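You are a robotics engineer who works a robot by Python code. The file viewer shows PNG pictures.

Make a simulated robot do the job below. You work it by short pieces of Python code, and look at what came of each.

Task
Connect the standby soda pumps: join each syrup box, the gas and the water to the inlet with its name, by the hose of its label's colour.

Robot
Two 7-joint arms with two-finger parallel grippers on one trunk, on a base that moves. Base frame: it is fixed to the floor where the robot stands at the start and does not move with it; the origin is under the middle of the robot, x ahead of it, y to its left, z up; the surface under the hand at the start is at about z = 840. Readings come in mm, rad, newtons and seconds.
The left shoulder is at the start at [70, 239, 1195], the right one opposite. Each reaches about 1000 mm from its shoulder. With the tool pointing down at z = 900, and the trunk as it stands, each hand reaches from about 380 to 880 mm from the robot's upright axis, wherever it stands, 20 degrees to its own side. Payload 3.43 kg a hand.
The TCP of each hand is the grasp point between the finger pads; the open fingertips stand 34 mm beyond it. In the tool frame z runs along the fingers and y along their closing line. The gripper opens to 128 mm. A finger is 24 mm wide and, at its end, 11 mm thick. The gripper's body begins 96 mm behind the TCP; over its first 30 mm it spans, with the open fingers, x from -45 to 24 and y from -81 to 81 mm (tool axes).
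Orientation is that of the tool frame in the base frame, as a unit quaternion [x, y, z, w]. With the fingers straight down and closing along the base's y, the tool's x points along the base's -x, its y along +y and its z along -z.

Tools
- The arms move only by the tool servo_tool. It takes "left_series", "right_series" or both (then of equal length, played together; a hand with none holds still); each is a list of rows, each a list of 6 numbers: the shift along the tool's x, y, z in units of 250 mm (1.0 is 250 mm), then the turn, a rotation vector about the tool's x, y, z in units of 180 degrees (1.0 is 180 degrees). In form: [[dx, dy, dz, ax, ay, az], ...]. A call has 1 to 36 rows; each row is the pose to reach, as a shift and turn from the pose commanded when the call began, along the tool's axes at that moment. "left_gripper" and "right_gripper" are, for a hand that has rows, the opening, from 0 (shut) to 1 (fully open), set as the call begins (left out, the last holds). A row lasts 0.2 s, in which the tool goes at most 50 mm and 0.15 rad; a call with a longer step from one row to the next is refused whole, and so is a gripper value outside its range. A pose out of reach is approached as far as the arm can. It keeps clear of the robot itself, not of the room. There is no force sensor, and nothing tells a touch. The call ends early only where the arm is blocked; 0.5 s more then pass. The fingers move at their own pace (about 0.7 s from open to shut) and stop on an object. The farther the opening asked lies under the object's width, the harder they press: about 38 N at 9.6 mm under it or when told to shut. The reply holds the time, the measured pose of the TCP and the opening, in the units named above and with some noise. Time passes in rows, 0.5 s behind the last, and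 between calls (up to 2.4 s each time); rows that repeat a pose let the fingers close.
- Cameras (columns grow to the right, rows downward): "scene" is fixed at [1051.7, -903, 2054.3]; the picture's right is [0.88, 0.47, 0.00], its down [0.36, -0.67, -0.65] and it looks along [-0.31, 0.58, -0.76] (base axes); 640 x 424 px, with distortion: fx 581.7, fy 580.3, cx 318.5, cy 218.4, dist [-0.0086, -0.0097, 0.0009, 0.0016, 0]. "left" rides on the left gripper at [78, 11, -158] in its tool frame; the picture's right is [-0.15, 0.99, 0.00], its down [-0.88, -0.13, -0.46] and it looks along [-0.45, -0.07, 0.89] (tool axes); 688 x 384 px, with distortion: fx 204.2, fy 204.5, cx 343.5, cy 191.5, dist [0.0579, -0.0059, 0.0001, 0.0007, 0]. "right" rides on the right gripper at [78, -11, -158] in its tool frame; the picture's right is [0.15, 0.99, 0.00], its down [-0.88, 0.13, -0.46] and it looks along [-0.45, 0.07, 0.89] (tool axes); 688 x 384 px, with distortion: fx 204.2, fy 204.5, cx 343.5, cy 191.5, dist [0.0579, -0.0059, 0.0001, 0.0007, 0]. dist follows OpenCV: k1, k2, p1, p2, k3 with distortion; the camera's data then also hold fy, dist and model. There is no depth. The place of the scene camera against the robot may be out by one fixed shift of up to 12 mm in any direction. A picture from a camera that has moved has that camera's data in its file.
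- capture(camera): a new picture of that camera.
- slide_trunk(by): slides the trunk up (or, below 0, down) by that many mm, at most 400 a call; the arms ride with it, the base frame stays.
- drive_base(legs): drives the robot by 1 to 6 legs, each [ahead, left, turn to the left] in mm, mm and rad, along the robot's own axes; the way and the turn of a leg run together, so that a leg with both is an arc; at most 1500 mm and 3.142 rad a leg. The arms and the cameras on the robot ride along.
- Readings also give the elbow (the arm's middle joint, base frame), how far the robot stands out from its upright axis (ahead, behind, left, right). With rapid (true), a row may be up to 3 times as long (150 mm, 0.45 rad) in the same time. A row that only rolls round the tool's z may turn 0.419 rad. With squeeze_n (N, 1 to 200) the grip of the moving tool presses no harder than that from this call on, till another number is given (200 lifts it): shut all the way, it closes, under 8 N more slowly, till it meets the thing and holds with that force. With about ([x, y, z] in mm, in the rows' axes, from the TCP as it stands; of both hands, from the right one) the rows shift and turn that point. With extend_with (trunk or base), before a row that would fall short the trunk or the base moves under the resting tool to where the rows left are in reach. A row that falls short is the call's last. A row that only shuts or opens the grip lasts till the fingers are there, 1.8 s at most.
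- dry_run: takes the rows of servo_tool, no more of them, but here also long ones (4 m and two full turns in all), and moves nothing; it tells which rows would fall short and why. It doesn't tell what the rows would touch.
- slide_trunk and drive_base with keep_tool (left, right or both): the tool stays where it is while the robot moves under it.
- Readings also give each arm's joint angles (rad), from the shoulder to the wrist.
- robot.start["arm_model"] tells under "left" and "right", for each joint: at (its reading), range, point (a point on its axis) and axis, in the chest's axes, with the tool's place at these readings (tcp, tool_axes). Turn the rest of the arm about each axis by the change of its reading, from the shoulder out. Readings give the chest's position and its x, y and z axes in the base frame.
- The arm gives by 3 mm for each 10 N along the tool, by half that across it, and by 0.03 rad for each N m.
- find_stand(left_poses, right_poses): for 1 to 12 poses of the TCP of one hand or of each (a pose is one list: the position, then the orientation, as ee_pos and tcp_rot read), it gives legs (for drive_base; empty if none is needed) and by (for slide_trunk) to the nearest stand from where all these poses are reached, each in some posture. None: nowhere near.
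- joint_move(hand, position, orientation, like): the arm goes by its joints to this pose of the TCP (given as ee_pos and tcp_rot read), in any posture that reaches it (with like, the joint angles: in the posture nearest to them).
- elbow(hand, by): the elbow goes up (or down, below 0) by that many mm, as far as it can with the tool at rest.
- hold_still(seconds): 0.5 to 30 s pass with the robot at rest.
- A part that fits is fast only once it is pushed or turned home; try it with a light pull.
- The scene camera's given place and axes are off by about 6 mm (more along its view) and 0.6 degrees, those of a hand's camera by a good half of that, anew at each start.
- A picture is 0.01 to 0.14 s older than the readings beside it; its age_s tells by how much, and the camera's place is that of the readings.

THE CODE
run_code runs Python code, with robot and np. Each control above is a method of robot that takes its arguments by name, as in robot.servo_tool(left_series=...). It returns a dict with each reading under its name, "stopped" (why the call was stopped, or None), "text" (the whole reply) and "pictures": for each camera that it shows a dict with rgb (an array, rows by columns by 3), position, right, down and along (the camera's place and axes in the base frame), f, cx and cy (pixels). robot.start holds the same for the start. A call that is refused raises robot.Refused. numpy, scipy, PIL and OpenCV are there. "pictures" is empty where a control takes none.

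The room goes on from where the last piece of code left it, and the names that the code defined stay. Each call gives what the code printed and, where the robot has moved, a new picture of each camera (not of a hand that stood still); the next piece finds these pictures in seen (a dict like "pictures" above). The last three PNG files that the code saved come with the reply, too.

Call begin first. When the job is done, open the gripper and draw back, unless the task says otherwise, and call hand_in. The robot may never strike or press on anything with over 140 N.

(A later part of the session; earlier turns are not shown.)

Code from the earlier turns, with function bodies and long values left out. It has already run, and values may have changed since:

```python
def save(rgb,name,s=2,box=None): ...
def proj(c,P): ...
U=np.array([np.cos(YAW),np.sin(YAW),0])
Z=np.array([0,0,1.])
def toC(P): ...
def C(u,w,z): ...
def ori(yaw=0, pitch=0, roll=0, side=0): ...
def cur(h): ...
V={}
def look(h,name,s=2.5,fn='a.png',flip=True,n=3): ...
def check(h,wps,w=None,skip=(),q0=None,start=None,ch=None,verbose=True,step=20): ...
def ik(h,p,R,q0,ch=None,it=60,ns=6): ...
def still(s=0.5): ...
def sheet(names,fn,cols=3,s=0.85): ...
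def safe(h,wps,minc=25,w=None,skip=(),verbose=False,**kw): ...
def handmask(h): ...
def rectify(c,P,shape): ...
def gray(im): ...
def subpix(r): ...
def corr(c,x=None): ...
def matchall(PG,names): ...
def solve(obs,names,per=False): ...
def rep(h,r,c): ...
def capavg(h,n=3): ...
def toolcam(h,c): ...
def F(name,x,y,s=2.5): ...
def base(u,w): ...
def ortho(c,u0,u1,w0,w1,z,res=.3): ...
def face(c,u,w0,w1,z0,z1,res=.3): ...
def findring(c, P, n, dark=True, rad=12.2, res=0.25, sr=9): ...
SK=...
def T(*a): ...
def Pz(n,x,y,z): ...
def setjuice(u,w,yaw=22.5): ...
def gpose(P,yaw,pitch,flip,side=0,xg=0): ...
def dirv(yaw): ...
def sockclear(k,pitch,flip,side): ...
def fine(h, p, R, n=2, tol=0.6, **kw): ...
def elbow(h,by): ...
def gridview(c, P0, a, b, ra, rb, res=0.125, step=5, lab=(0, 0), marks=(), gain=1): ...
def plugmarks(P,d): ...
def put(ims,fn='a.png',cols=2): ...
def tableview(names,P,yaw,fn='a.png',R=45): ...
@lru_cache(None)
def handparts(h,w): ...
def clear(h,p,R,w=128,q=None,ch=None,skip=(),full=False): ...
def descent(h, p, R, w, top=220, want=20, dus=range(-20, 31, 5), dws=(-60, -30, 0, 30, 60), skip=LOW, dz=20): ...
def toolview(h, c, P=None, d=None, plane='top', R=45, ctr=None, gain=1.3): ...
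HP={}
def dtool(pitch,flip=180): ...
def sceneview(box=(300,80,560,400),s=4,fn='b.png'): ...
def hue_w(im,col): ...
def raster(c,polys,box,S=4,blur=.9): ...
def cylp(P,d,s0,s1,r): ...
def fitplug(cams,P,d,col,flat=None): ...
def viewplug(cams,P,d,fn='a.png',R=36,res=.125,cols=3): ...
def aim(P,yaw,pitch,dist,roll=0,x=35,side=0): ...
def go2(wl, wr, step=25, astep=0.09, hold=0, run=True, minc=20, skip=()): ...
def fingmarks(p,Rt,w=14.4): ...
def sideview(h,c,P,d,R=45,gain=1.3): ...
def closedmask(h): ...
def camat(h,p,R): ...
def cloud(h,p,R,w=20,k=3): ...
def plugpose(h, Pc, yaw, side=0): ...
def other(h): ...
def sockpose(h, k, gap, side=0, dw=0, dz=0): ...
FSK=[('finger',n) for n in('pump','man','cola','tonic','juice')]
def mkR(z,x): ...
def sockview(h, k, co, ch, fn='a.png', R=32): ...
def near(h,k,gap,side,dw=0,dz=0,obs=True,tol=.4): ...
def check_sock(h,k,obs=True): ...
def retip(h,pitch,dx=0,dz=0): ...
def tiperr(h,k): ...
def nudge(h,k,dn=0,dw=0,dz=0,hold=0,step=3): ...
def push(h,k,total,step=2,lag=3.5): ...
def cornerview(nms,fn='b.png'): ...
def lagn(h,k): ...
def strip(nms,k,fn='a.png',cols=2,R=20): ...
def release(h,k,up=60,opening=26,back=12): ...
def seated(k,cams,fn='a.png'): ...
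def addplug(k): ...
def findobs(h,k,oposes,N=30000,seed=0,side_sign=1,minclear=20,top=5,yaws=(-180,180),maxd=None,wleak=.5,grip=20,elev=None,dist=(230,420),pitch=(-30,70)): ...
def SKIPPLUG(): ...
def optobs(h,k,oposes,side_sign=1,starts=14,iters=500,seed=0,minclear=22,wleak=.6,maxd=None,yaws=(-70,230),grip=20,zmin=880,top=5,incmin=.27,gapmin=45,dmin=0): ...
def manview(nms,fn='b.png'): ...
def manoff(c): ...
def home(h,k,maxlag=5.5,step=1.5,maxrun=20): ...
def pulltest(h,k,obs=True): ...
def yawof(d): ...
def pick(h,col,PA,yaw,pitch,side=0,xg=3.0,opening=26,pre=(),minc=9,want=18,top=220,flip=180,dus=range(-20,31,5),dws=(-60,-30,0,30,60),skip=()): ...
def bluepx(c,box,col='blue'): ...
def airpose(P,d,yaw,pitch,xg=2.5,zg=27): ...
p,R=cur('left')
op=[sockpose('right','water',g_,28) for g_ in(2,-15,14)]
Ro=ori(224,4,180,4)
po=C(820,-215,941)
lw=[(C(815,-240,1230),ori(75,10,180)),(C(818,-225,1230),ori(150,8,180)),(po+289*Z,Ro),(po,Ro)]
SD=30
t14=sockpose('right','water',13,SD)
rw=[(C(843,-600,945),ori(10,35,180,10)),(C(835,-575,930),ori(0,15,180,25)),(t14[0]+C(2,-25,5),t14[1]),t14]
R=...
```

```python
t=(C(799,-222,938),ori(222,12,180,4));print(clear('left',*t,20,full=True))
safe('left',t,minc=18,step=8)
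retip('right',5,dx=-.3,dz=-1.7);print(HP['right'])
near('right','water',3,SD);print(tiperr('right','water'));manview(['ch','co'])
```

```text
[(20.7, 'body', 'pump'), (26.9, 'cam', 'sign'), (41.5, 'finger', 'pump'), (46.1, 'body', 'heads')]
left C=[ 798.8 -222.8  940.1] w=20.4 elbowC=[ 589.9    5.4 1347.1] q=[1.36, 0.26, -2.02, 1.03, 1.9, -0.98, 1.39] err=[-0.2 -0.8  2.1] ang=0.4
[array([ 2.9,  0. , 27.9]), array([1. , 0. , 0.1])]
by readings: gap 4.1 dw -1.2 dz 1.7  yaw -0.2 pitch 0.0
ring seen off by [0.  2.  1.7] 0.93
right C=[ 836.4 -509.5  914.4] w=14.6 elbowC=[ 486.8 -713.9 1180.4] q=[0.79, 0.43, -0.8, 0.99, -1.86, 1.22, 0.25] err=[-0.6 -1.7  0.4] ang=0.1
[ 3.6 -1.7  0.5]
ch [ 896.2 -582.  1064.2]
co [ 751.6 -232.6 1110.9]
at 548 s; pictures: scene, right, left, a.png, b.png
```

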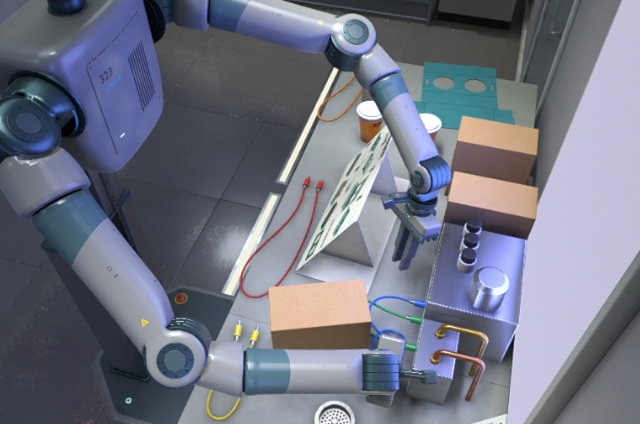

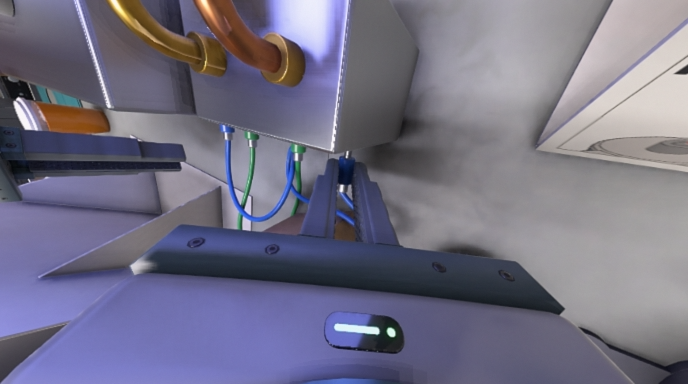

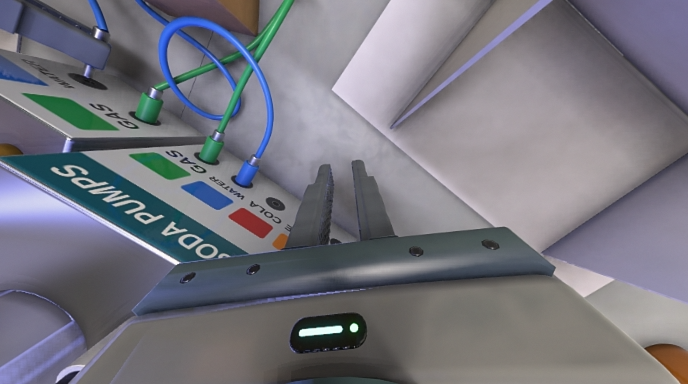

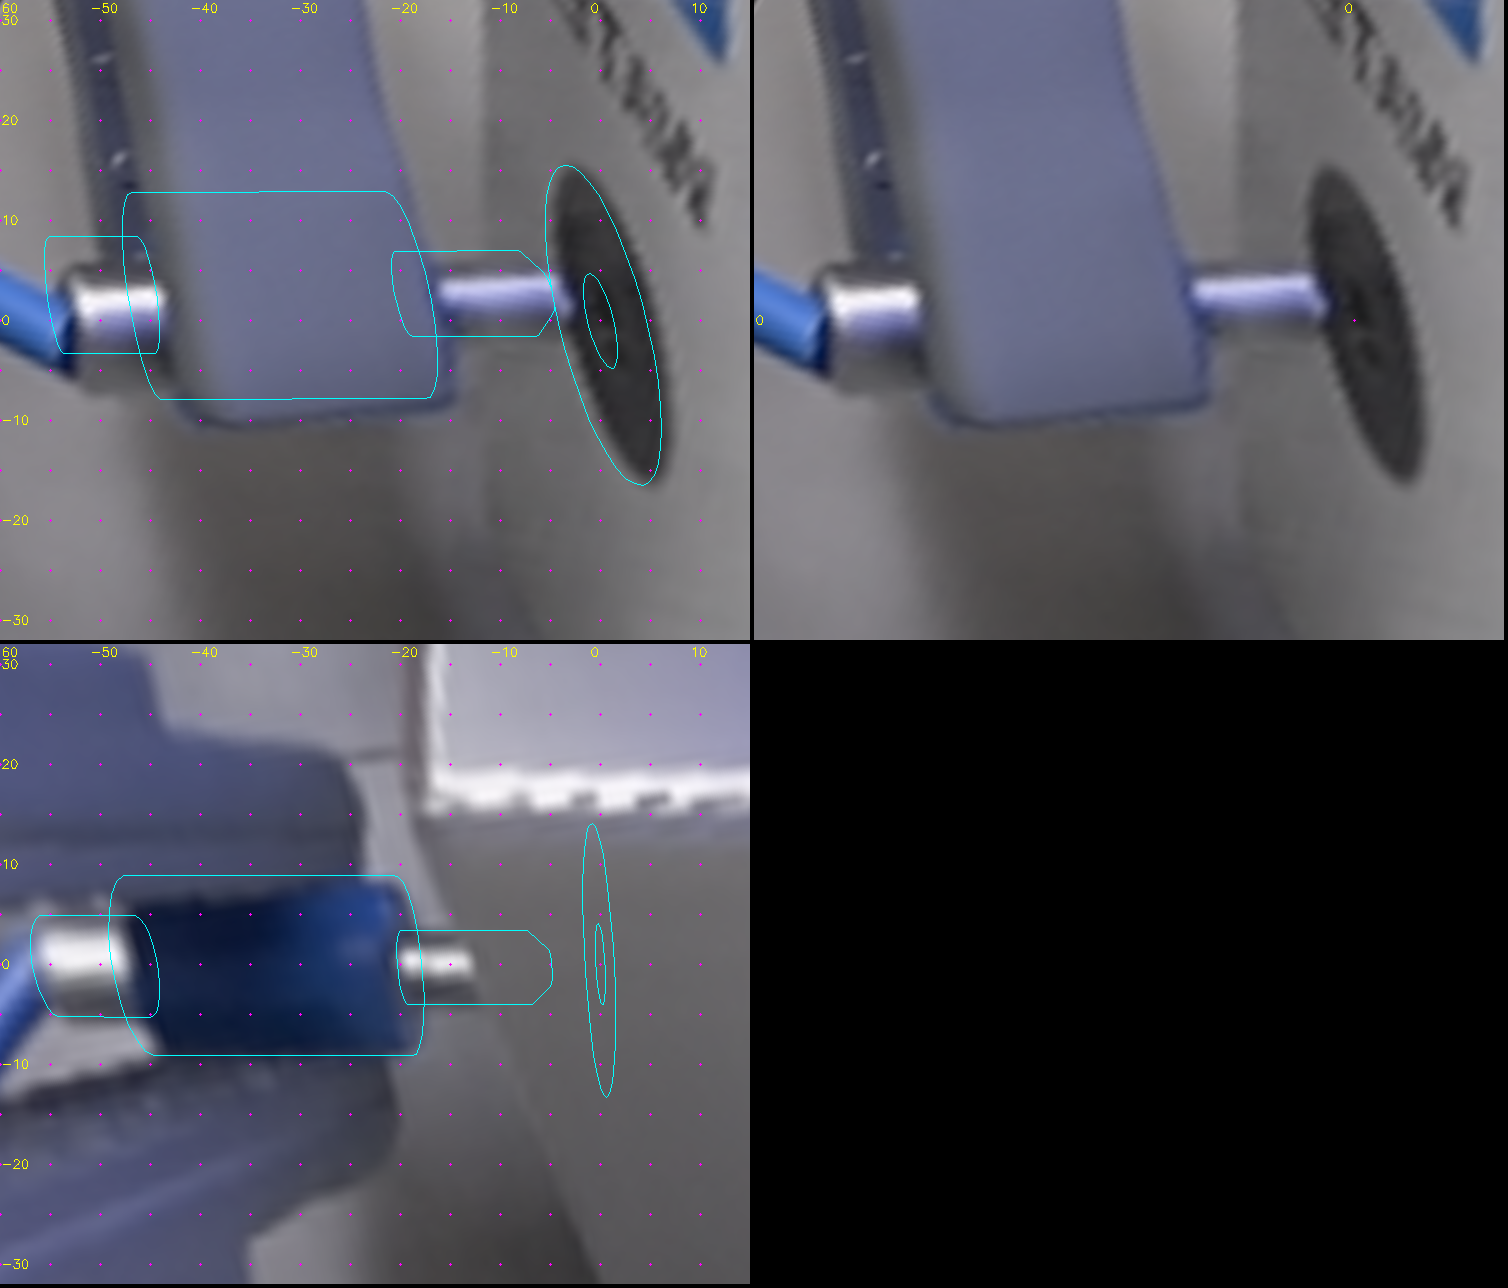

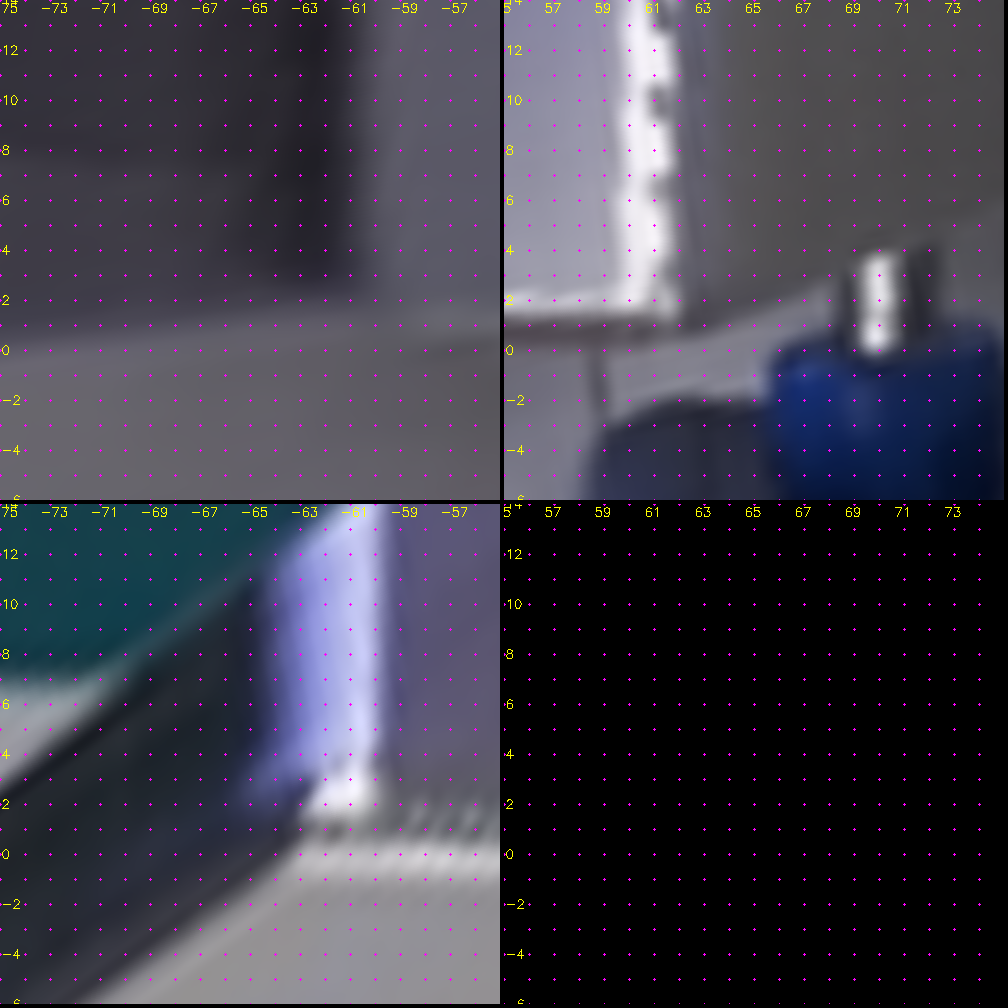

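```python
retip('right',8,dx=.5,dz=-.3)
print([clear('right',*sockpose('right','water',g_,SD),16,skip=FSK+SKIPPLUG()) for g_ in(3,-15)])
near('right','water',3,SD,dw=.2,dz=-.6);print(tiperr('right','water'))
save(V['co']['rgb'].clip(0,255),'c.png',5,(60,0,320,200))
```

```text
[(22.4, 'body', 'juice'), (32.0, 'finger', 'table')]
by readings: gap 2.8 dw 0.1 dz 0.4  yaw 0.4 pitch -0.2
ring seen off by [0.  2.2 1.9] 0.9
right C=[ 836.3 -506.9  912. ] w=14.6 elbowC=[ 478.4 -718.  1174.6] q=[0.77, 0.44, -0.8, 1.04, -1.88, 1.17, 0.27] err=[ 1.1 -0.4  0.5] ang=0.5
[ 2.1  0.1 -0.3]
at 551 s; pictures: scene, right, a.png, c.png
```

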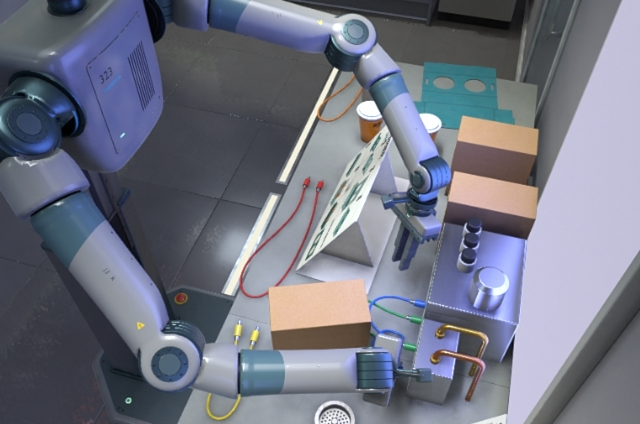

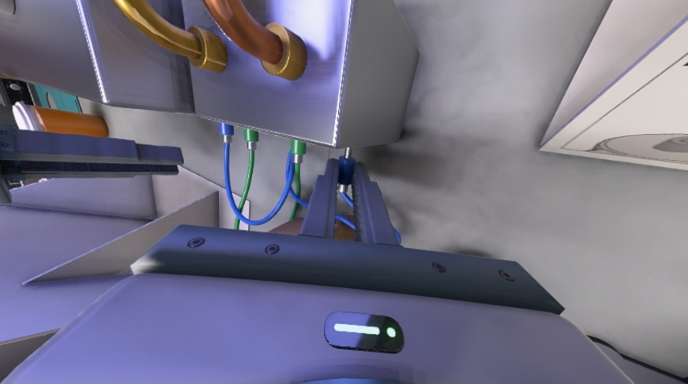

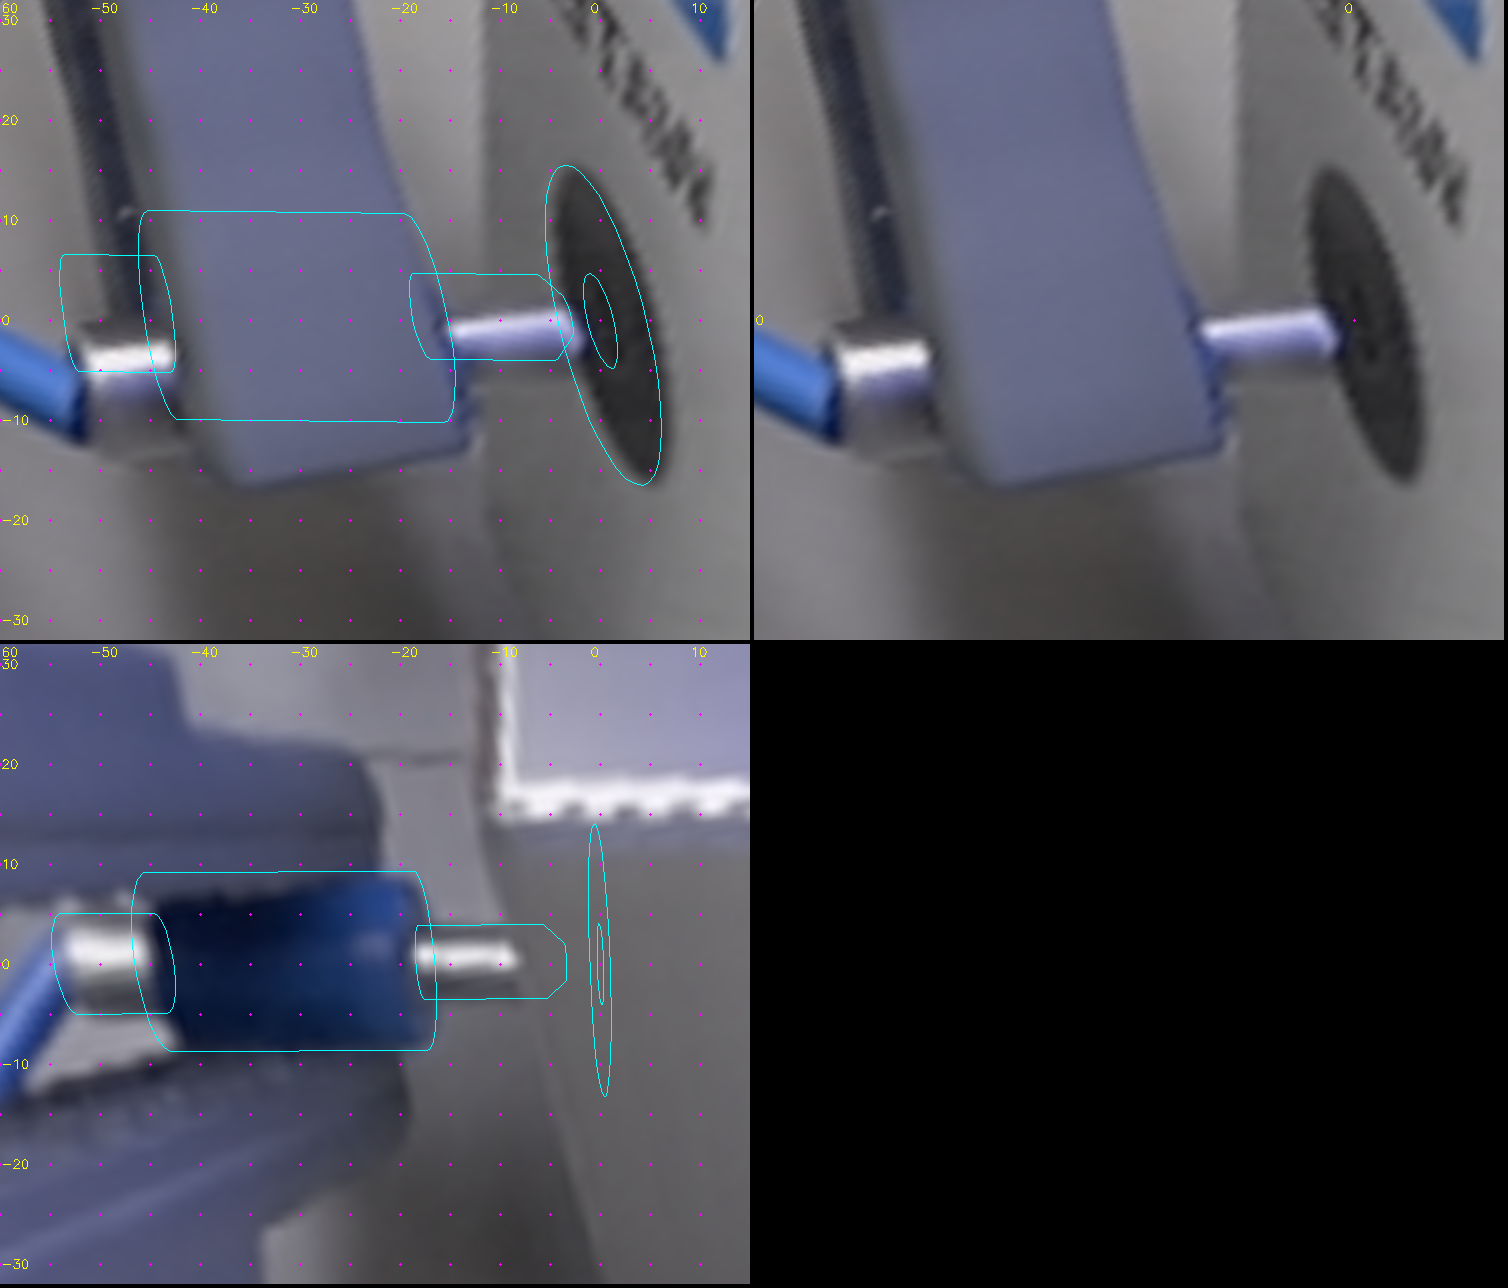

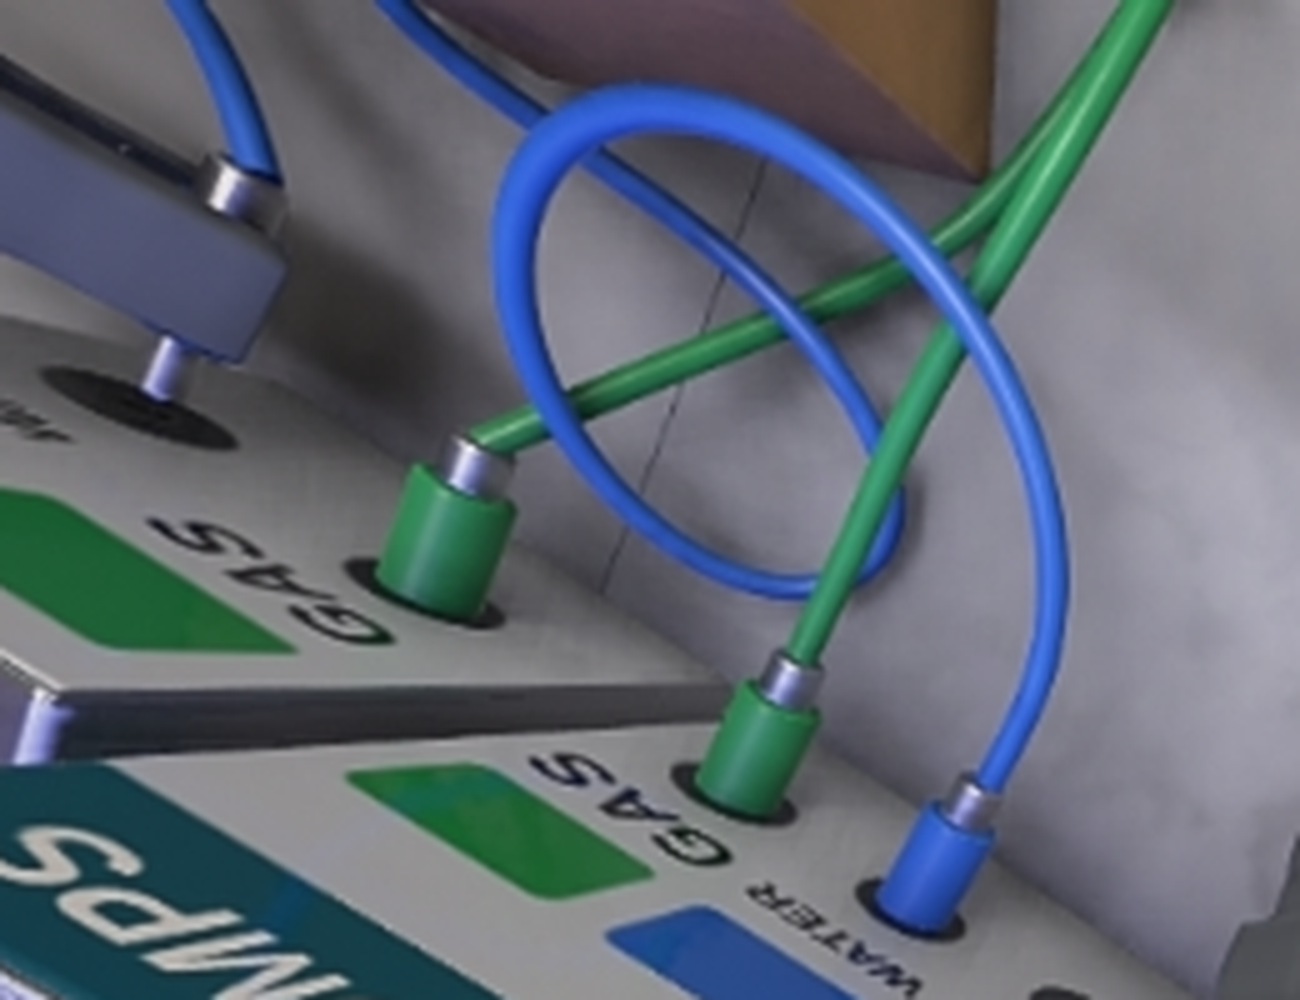

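```python
retip('right',2,dx=.5,dz=.5)
near('right','water',3,SD,dw=0,dz=-.2);print(tiperr('right','water'))
```

```text
by readings: gap 4.1 dw -0.0 dz 1.1  yaw 0.0 pitch 0.2
ring seen off by [0.  1.9 1.6] 0.95
right C=[ 836.6 -508.6  916. ] w=14.6 elbowC=[ 500.7 -700.1 1189.7] q=[0.83, 0.4, -0.81, 0.92, -1.83, 1.26, 0.21] err=[-0.9  0.1  0.6] ang=0.3
[3.8 0.1 0.5]
at 553 s; pictures: scene, right, a.png
```

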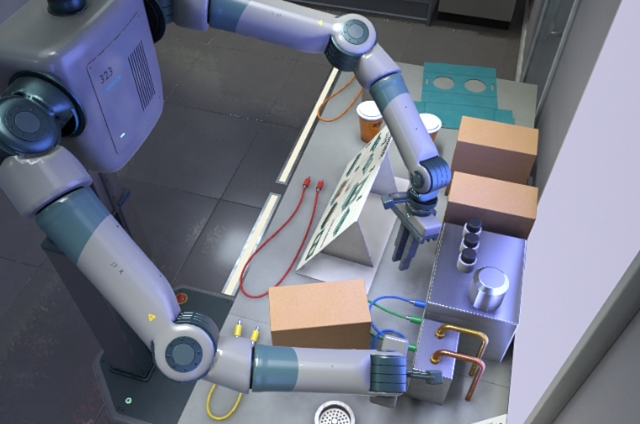

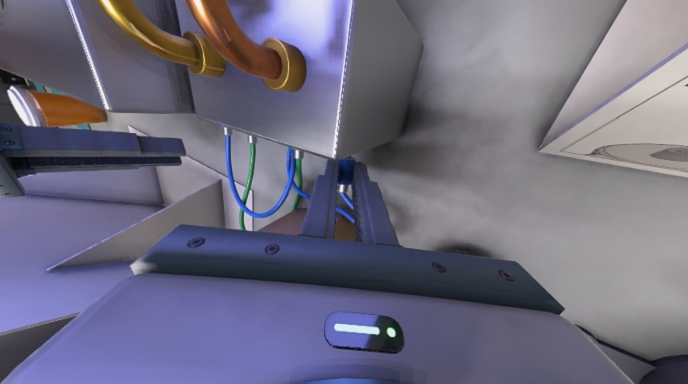

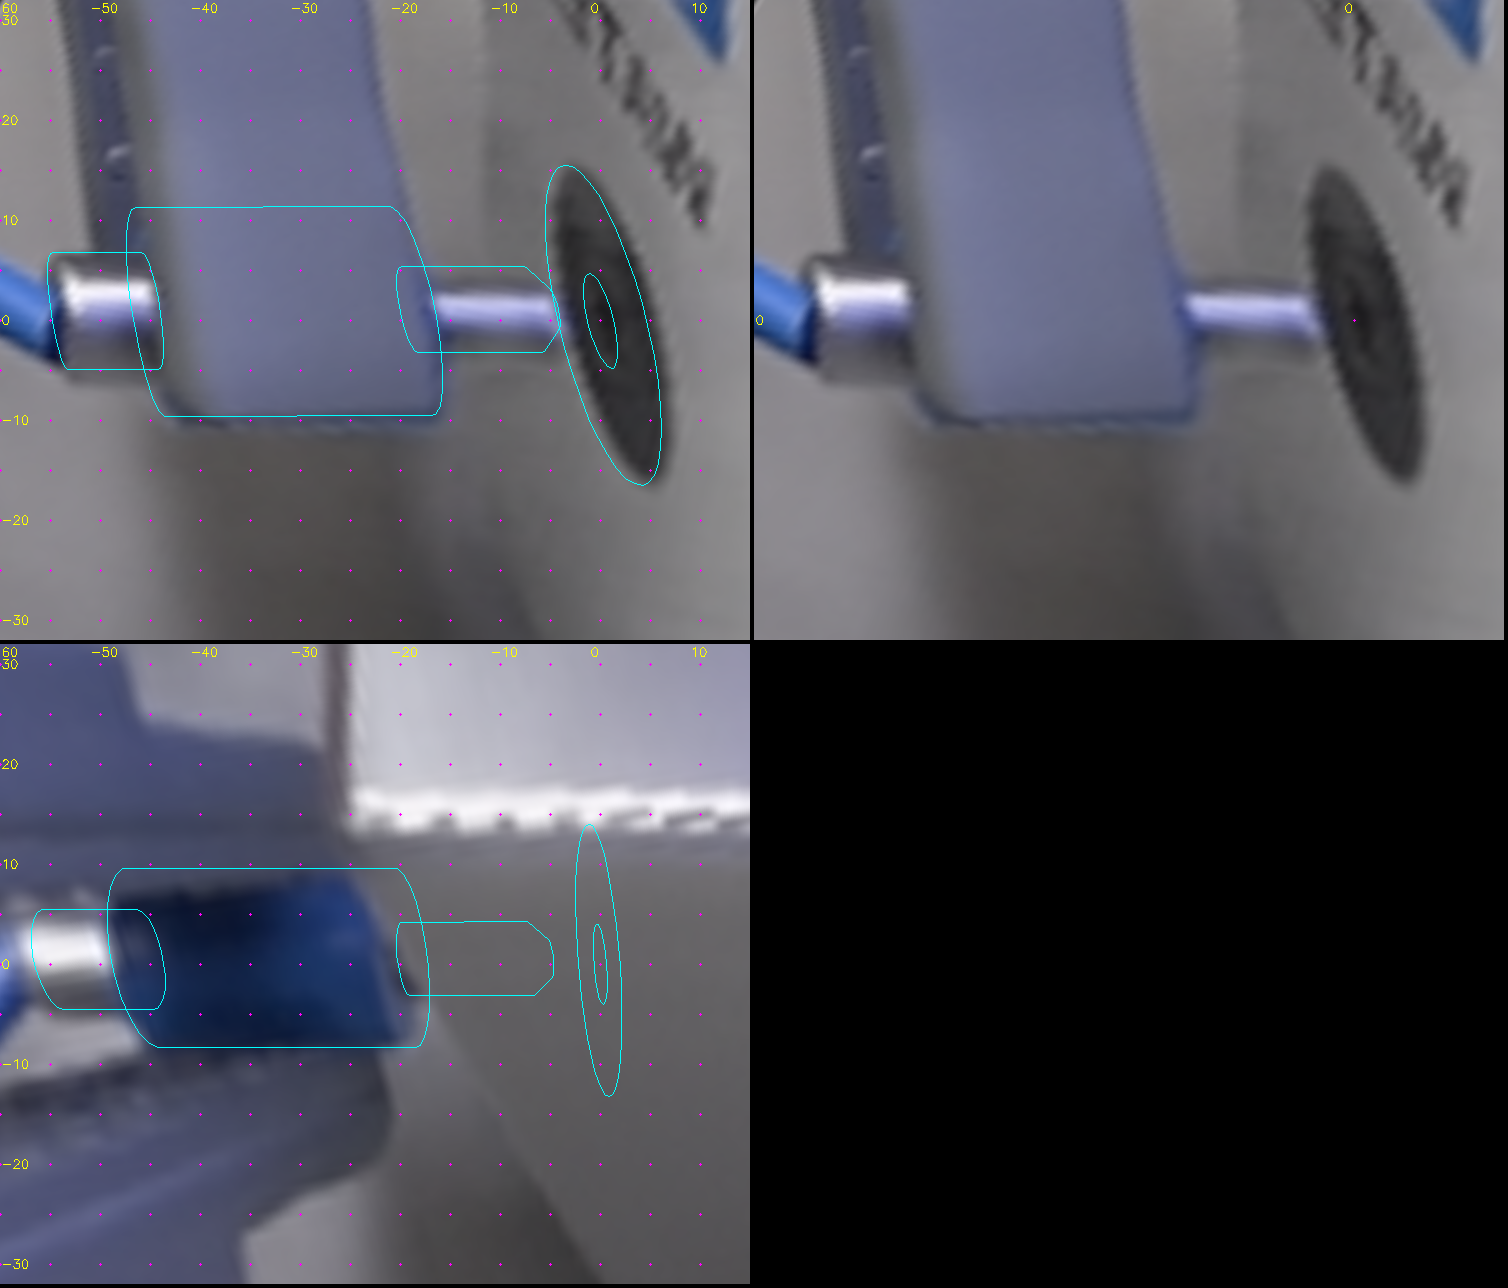

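```python
nudge('right','water',0,0,-.2)
push('right','water',9,step=1.5,lag=2.6)
check_sock('right','water')
```

```text
cmd 2.1 gap,dw,dz [ 1.3  0.5 -1.4] lag -0.8 14.6
cmd 0.6 gap,dw,dz [-0.6 -0.3  0.2] lag -1.2 14.6
cmd -0.9 gap,dw,dz [-1.6 -0.1 -0.5] lag -0.8 14.6
cmd -2.4 gap,dw,dz [-2.2  0.   0.9] lag 0.2 14.6
cmd -3.9 gap,dw,dz [-4.  -0.3 -0.4] lag -0.2 14.6
cmd -5.4 gap,dw,dz [-5.8  0.1 -1.2] lag -0.5 14.6
by readings: gap -4.6 dw 0.4 dz -0.5  yaw 0.0 pitch 0.1
ring seen off by [0.  2.4 2.2] 0.65
right C=[ 846.3 -508.6  914.3] w=14.6 elbowC=[ 506.9 -692.2 1194.2] q=[0.85, 0.38, -0.82, 0.85, -1.82, 1.26, 0.18] err=[-0.2  0.2 -0.9] ang=0.3
at 558 s; pictures: scene, right, a.png
```

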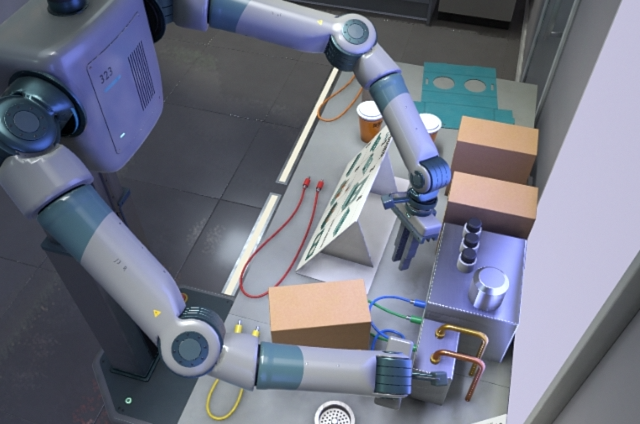

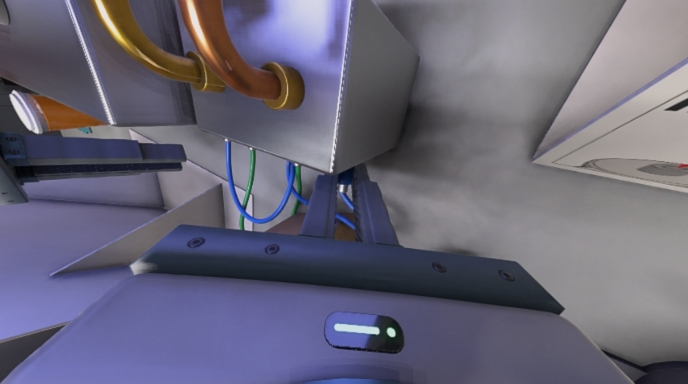

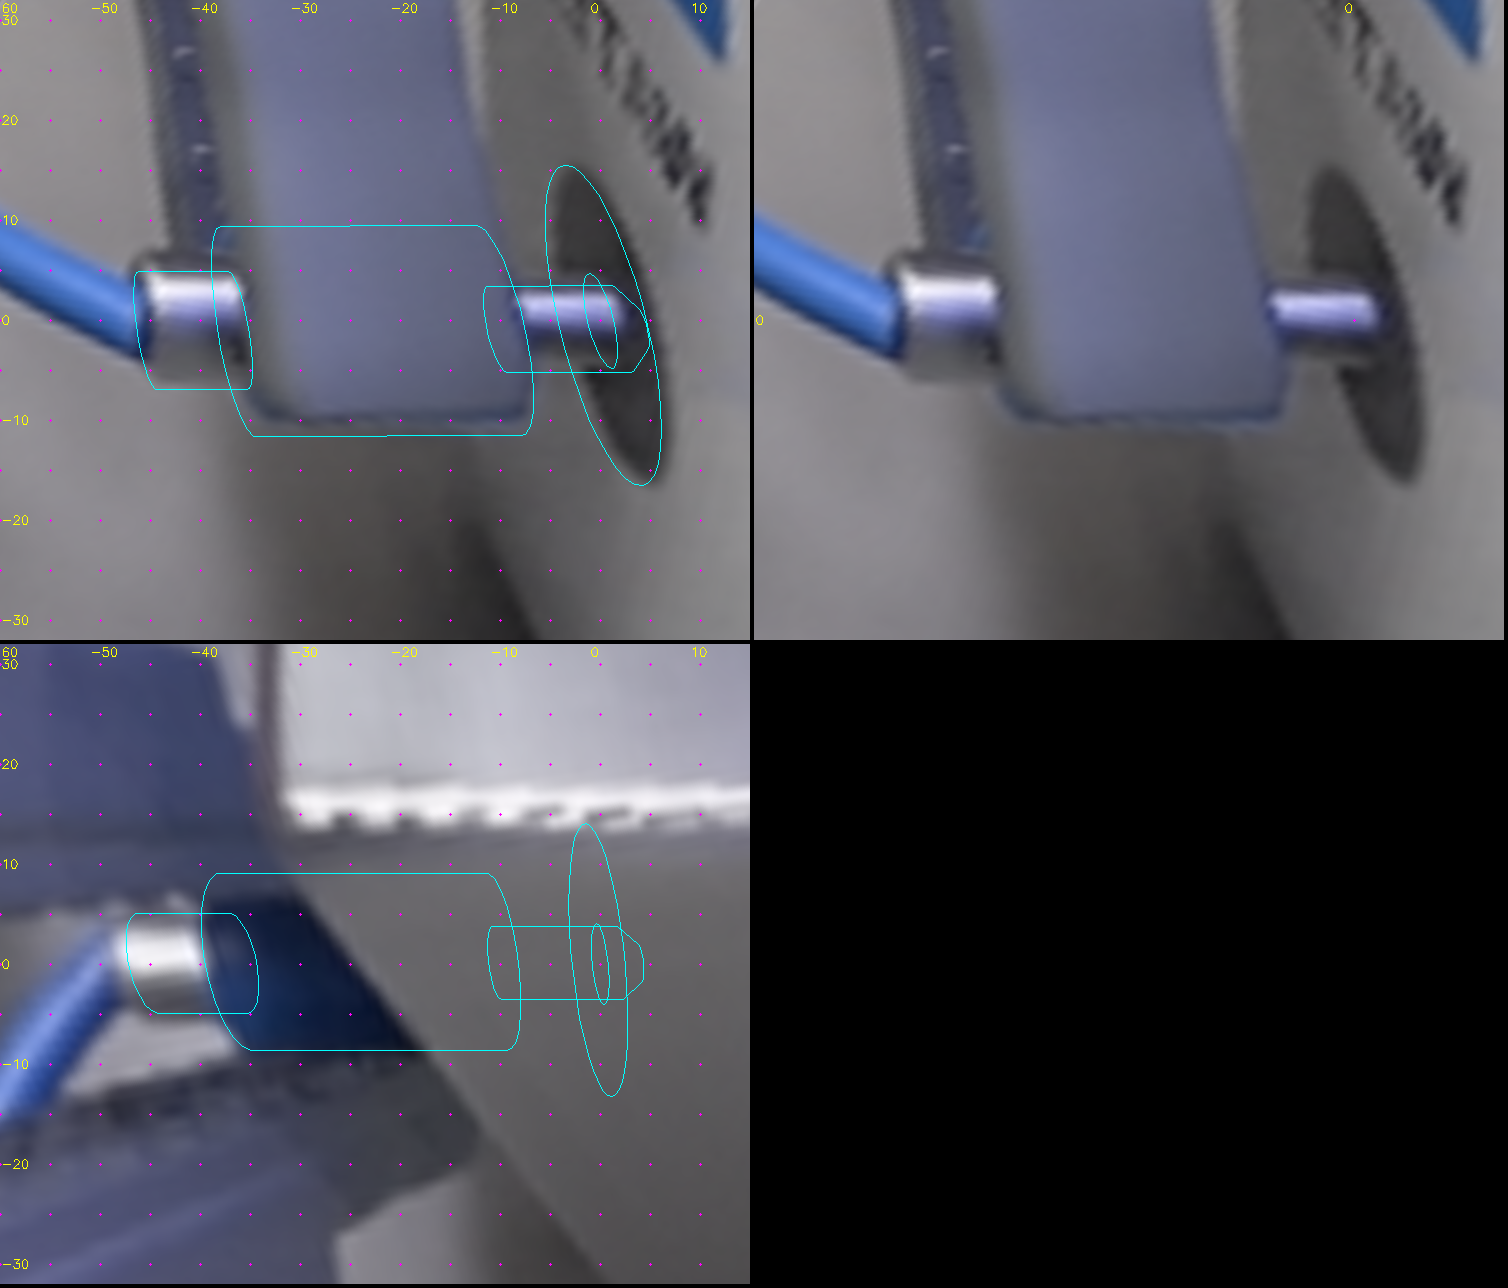

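```python
home('right','water');check_sock('right','water')
```

```text
gap,dw,dz [-6.6 -0.8  0. ] lag 0.8
gap,dw,dz [-8.1 -0.1  0.3] lag 0.8
gap,dw,dz [-8.9  0.8 -0.3] lag 1.5
gap,dw,dz [-9.2  0.8 -0.3] lag 2.7
gap,dw,dz [-9.9 -0.3  1.3] lag 3.5
gap,dw,dz [-10.7   0.   -0.2] lag 4.1
gap,dw,dz [-12.5  -0.2  -0.9] lag 3.8
gap,dw,dz [-15.2   0.2   0. ] lag 2.7
gap,dw,dz [-14.4  -0.9  -1.6] lag 4.9
gap,dw,dz [-14.5  -0.9  -1.6] lag 6.3
by readings: gap -14.3 dw -0.9 dz -0.6  yaw 0.3 pitch -0.3
ring seen off by [0.  0.4 0.5] 0.64
right C=[ 855.2 -509.9  914.1] w=14.6 elbowC=[ 519.1 -674.9 1207.4] q=[0.9, 0.34, -0.82, 0.73, -1.81, 1.27, 0.1] err=[-6.3 -1.  -1.1] ang=0.3
at 563 s; pictures: scene, right, a.png
```

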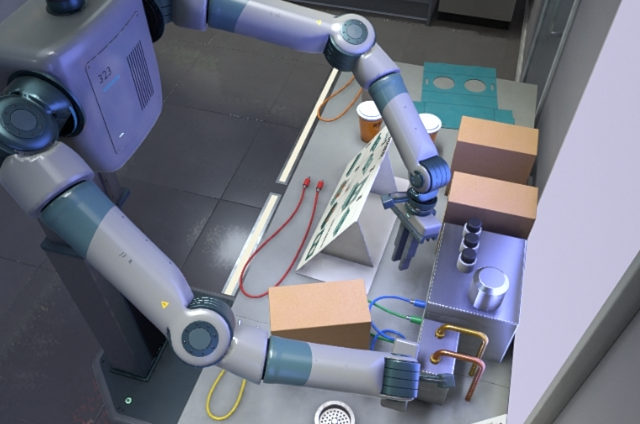

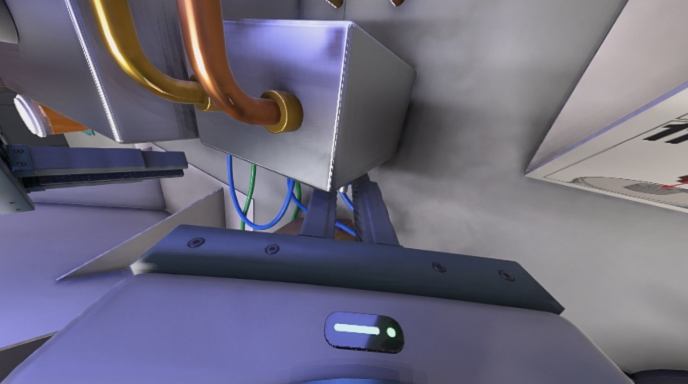

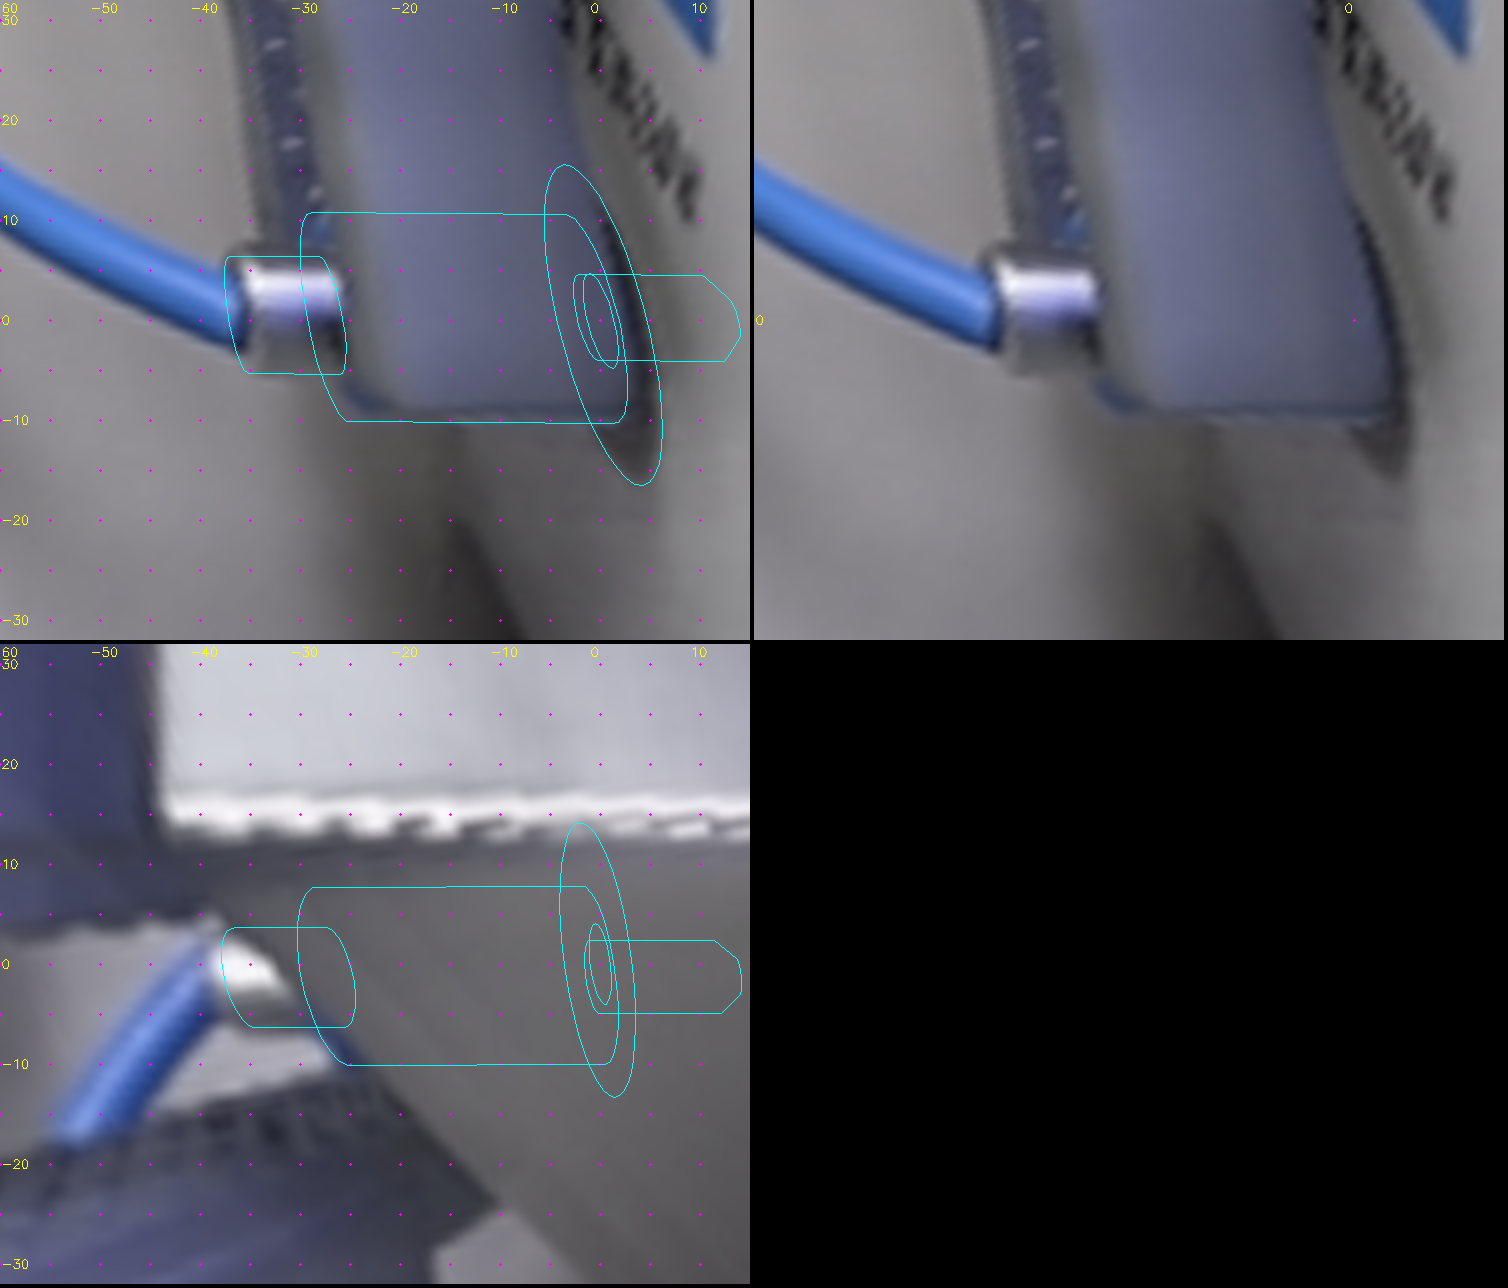

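```python
pulltest('right','water');release('right','water',up=70,back=14);addplug('water');still()
c1=look('left','s1',fn='c.png');c2=look('right','s2',fn=None);seated('water',[c1,c2])
```

```text
pull: moved 0.1 lag -2.1
back [-14.5  -0.9  -1.6] 1.0566801538904942
right C=[ 835.7 -541.8  974. ] w=26.6 elbowC=[ 492.3 -741.4 1211.1] q=[0.86, 0.51, -0.8, 1.06, -1.79, 1.35, 0.28] err=[-0.6  1.9 -1.8] ang=0.3
view off the face by 20 deg
view off the face by -7 deg
at 569 s; pictures: scene, right, b.png, c.png, a.png
```

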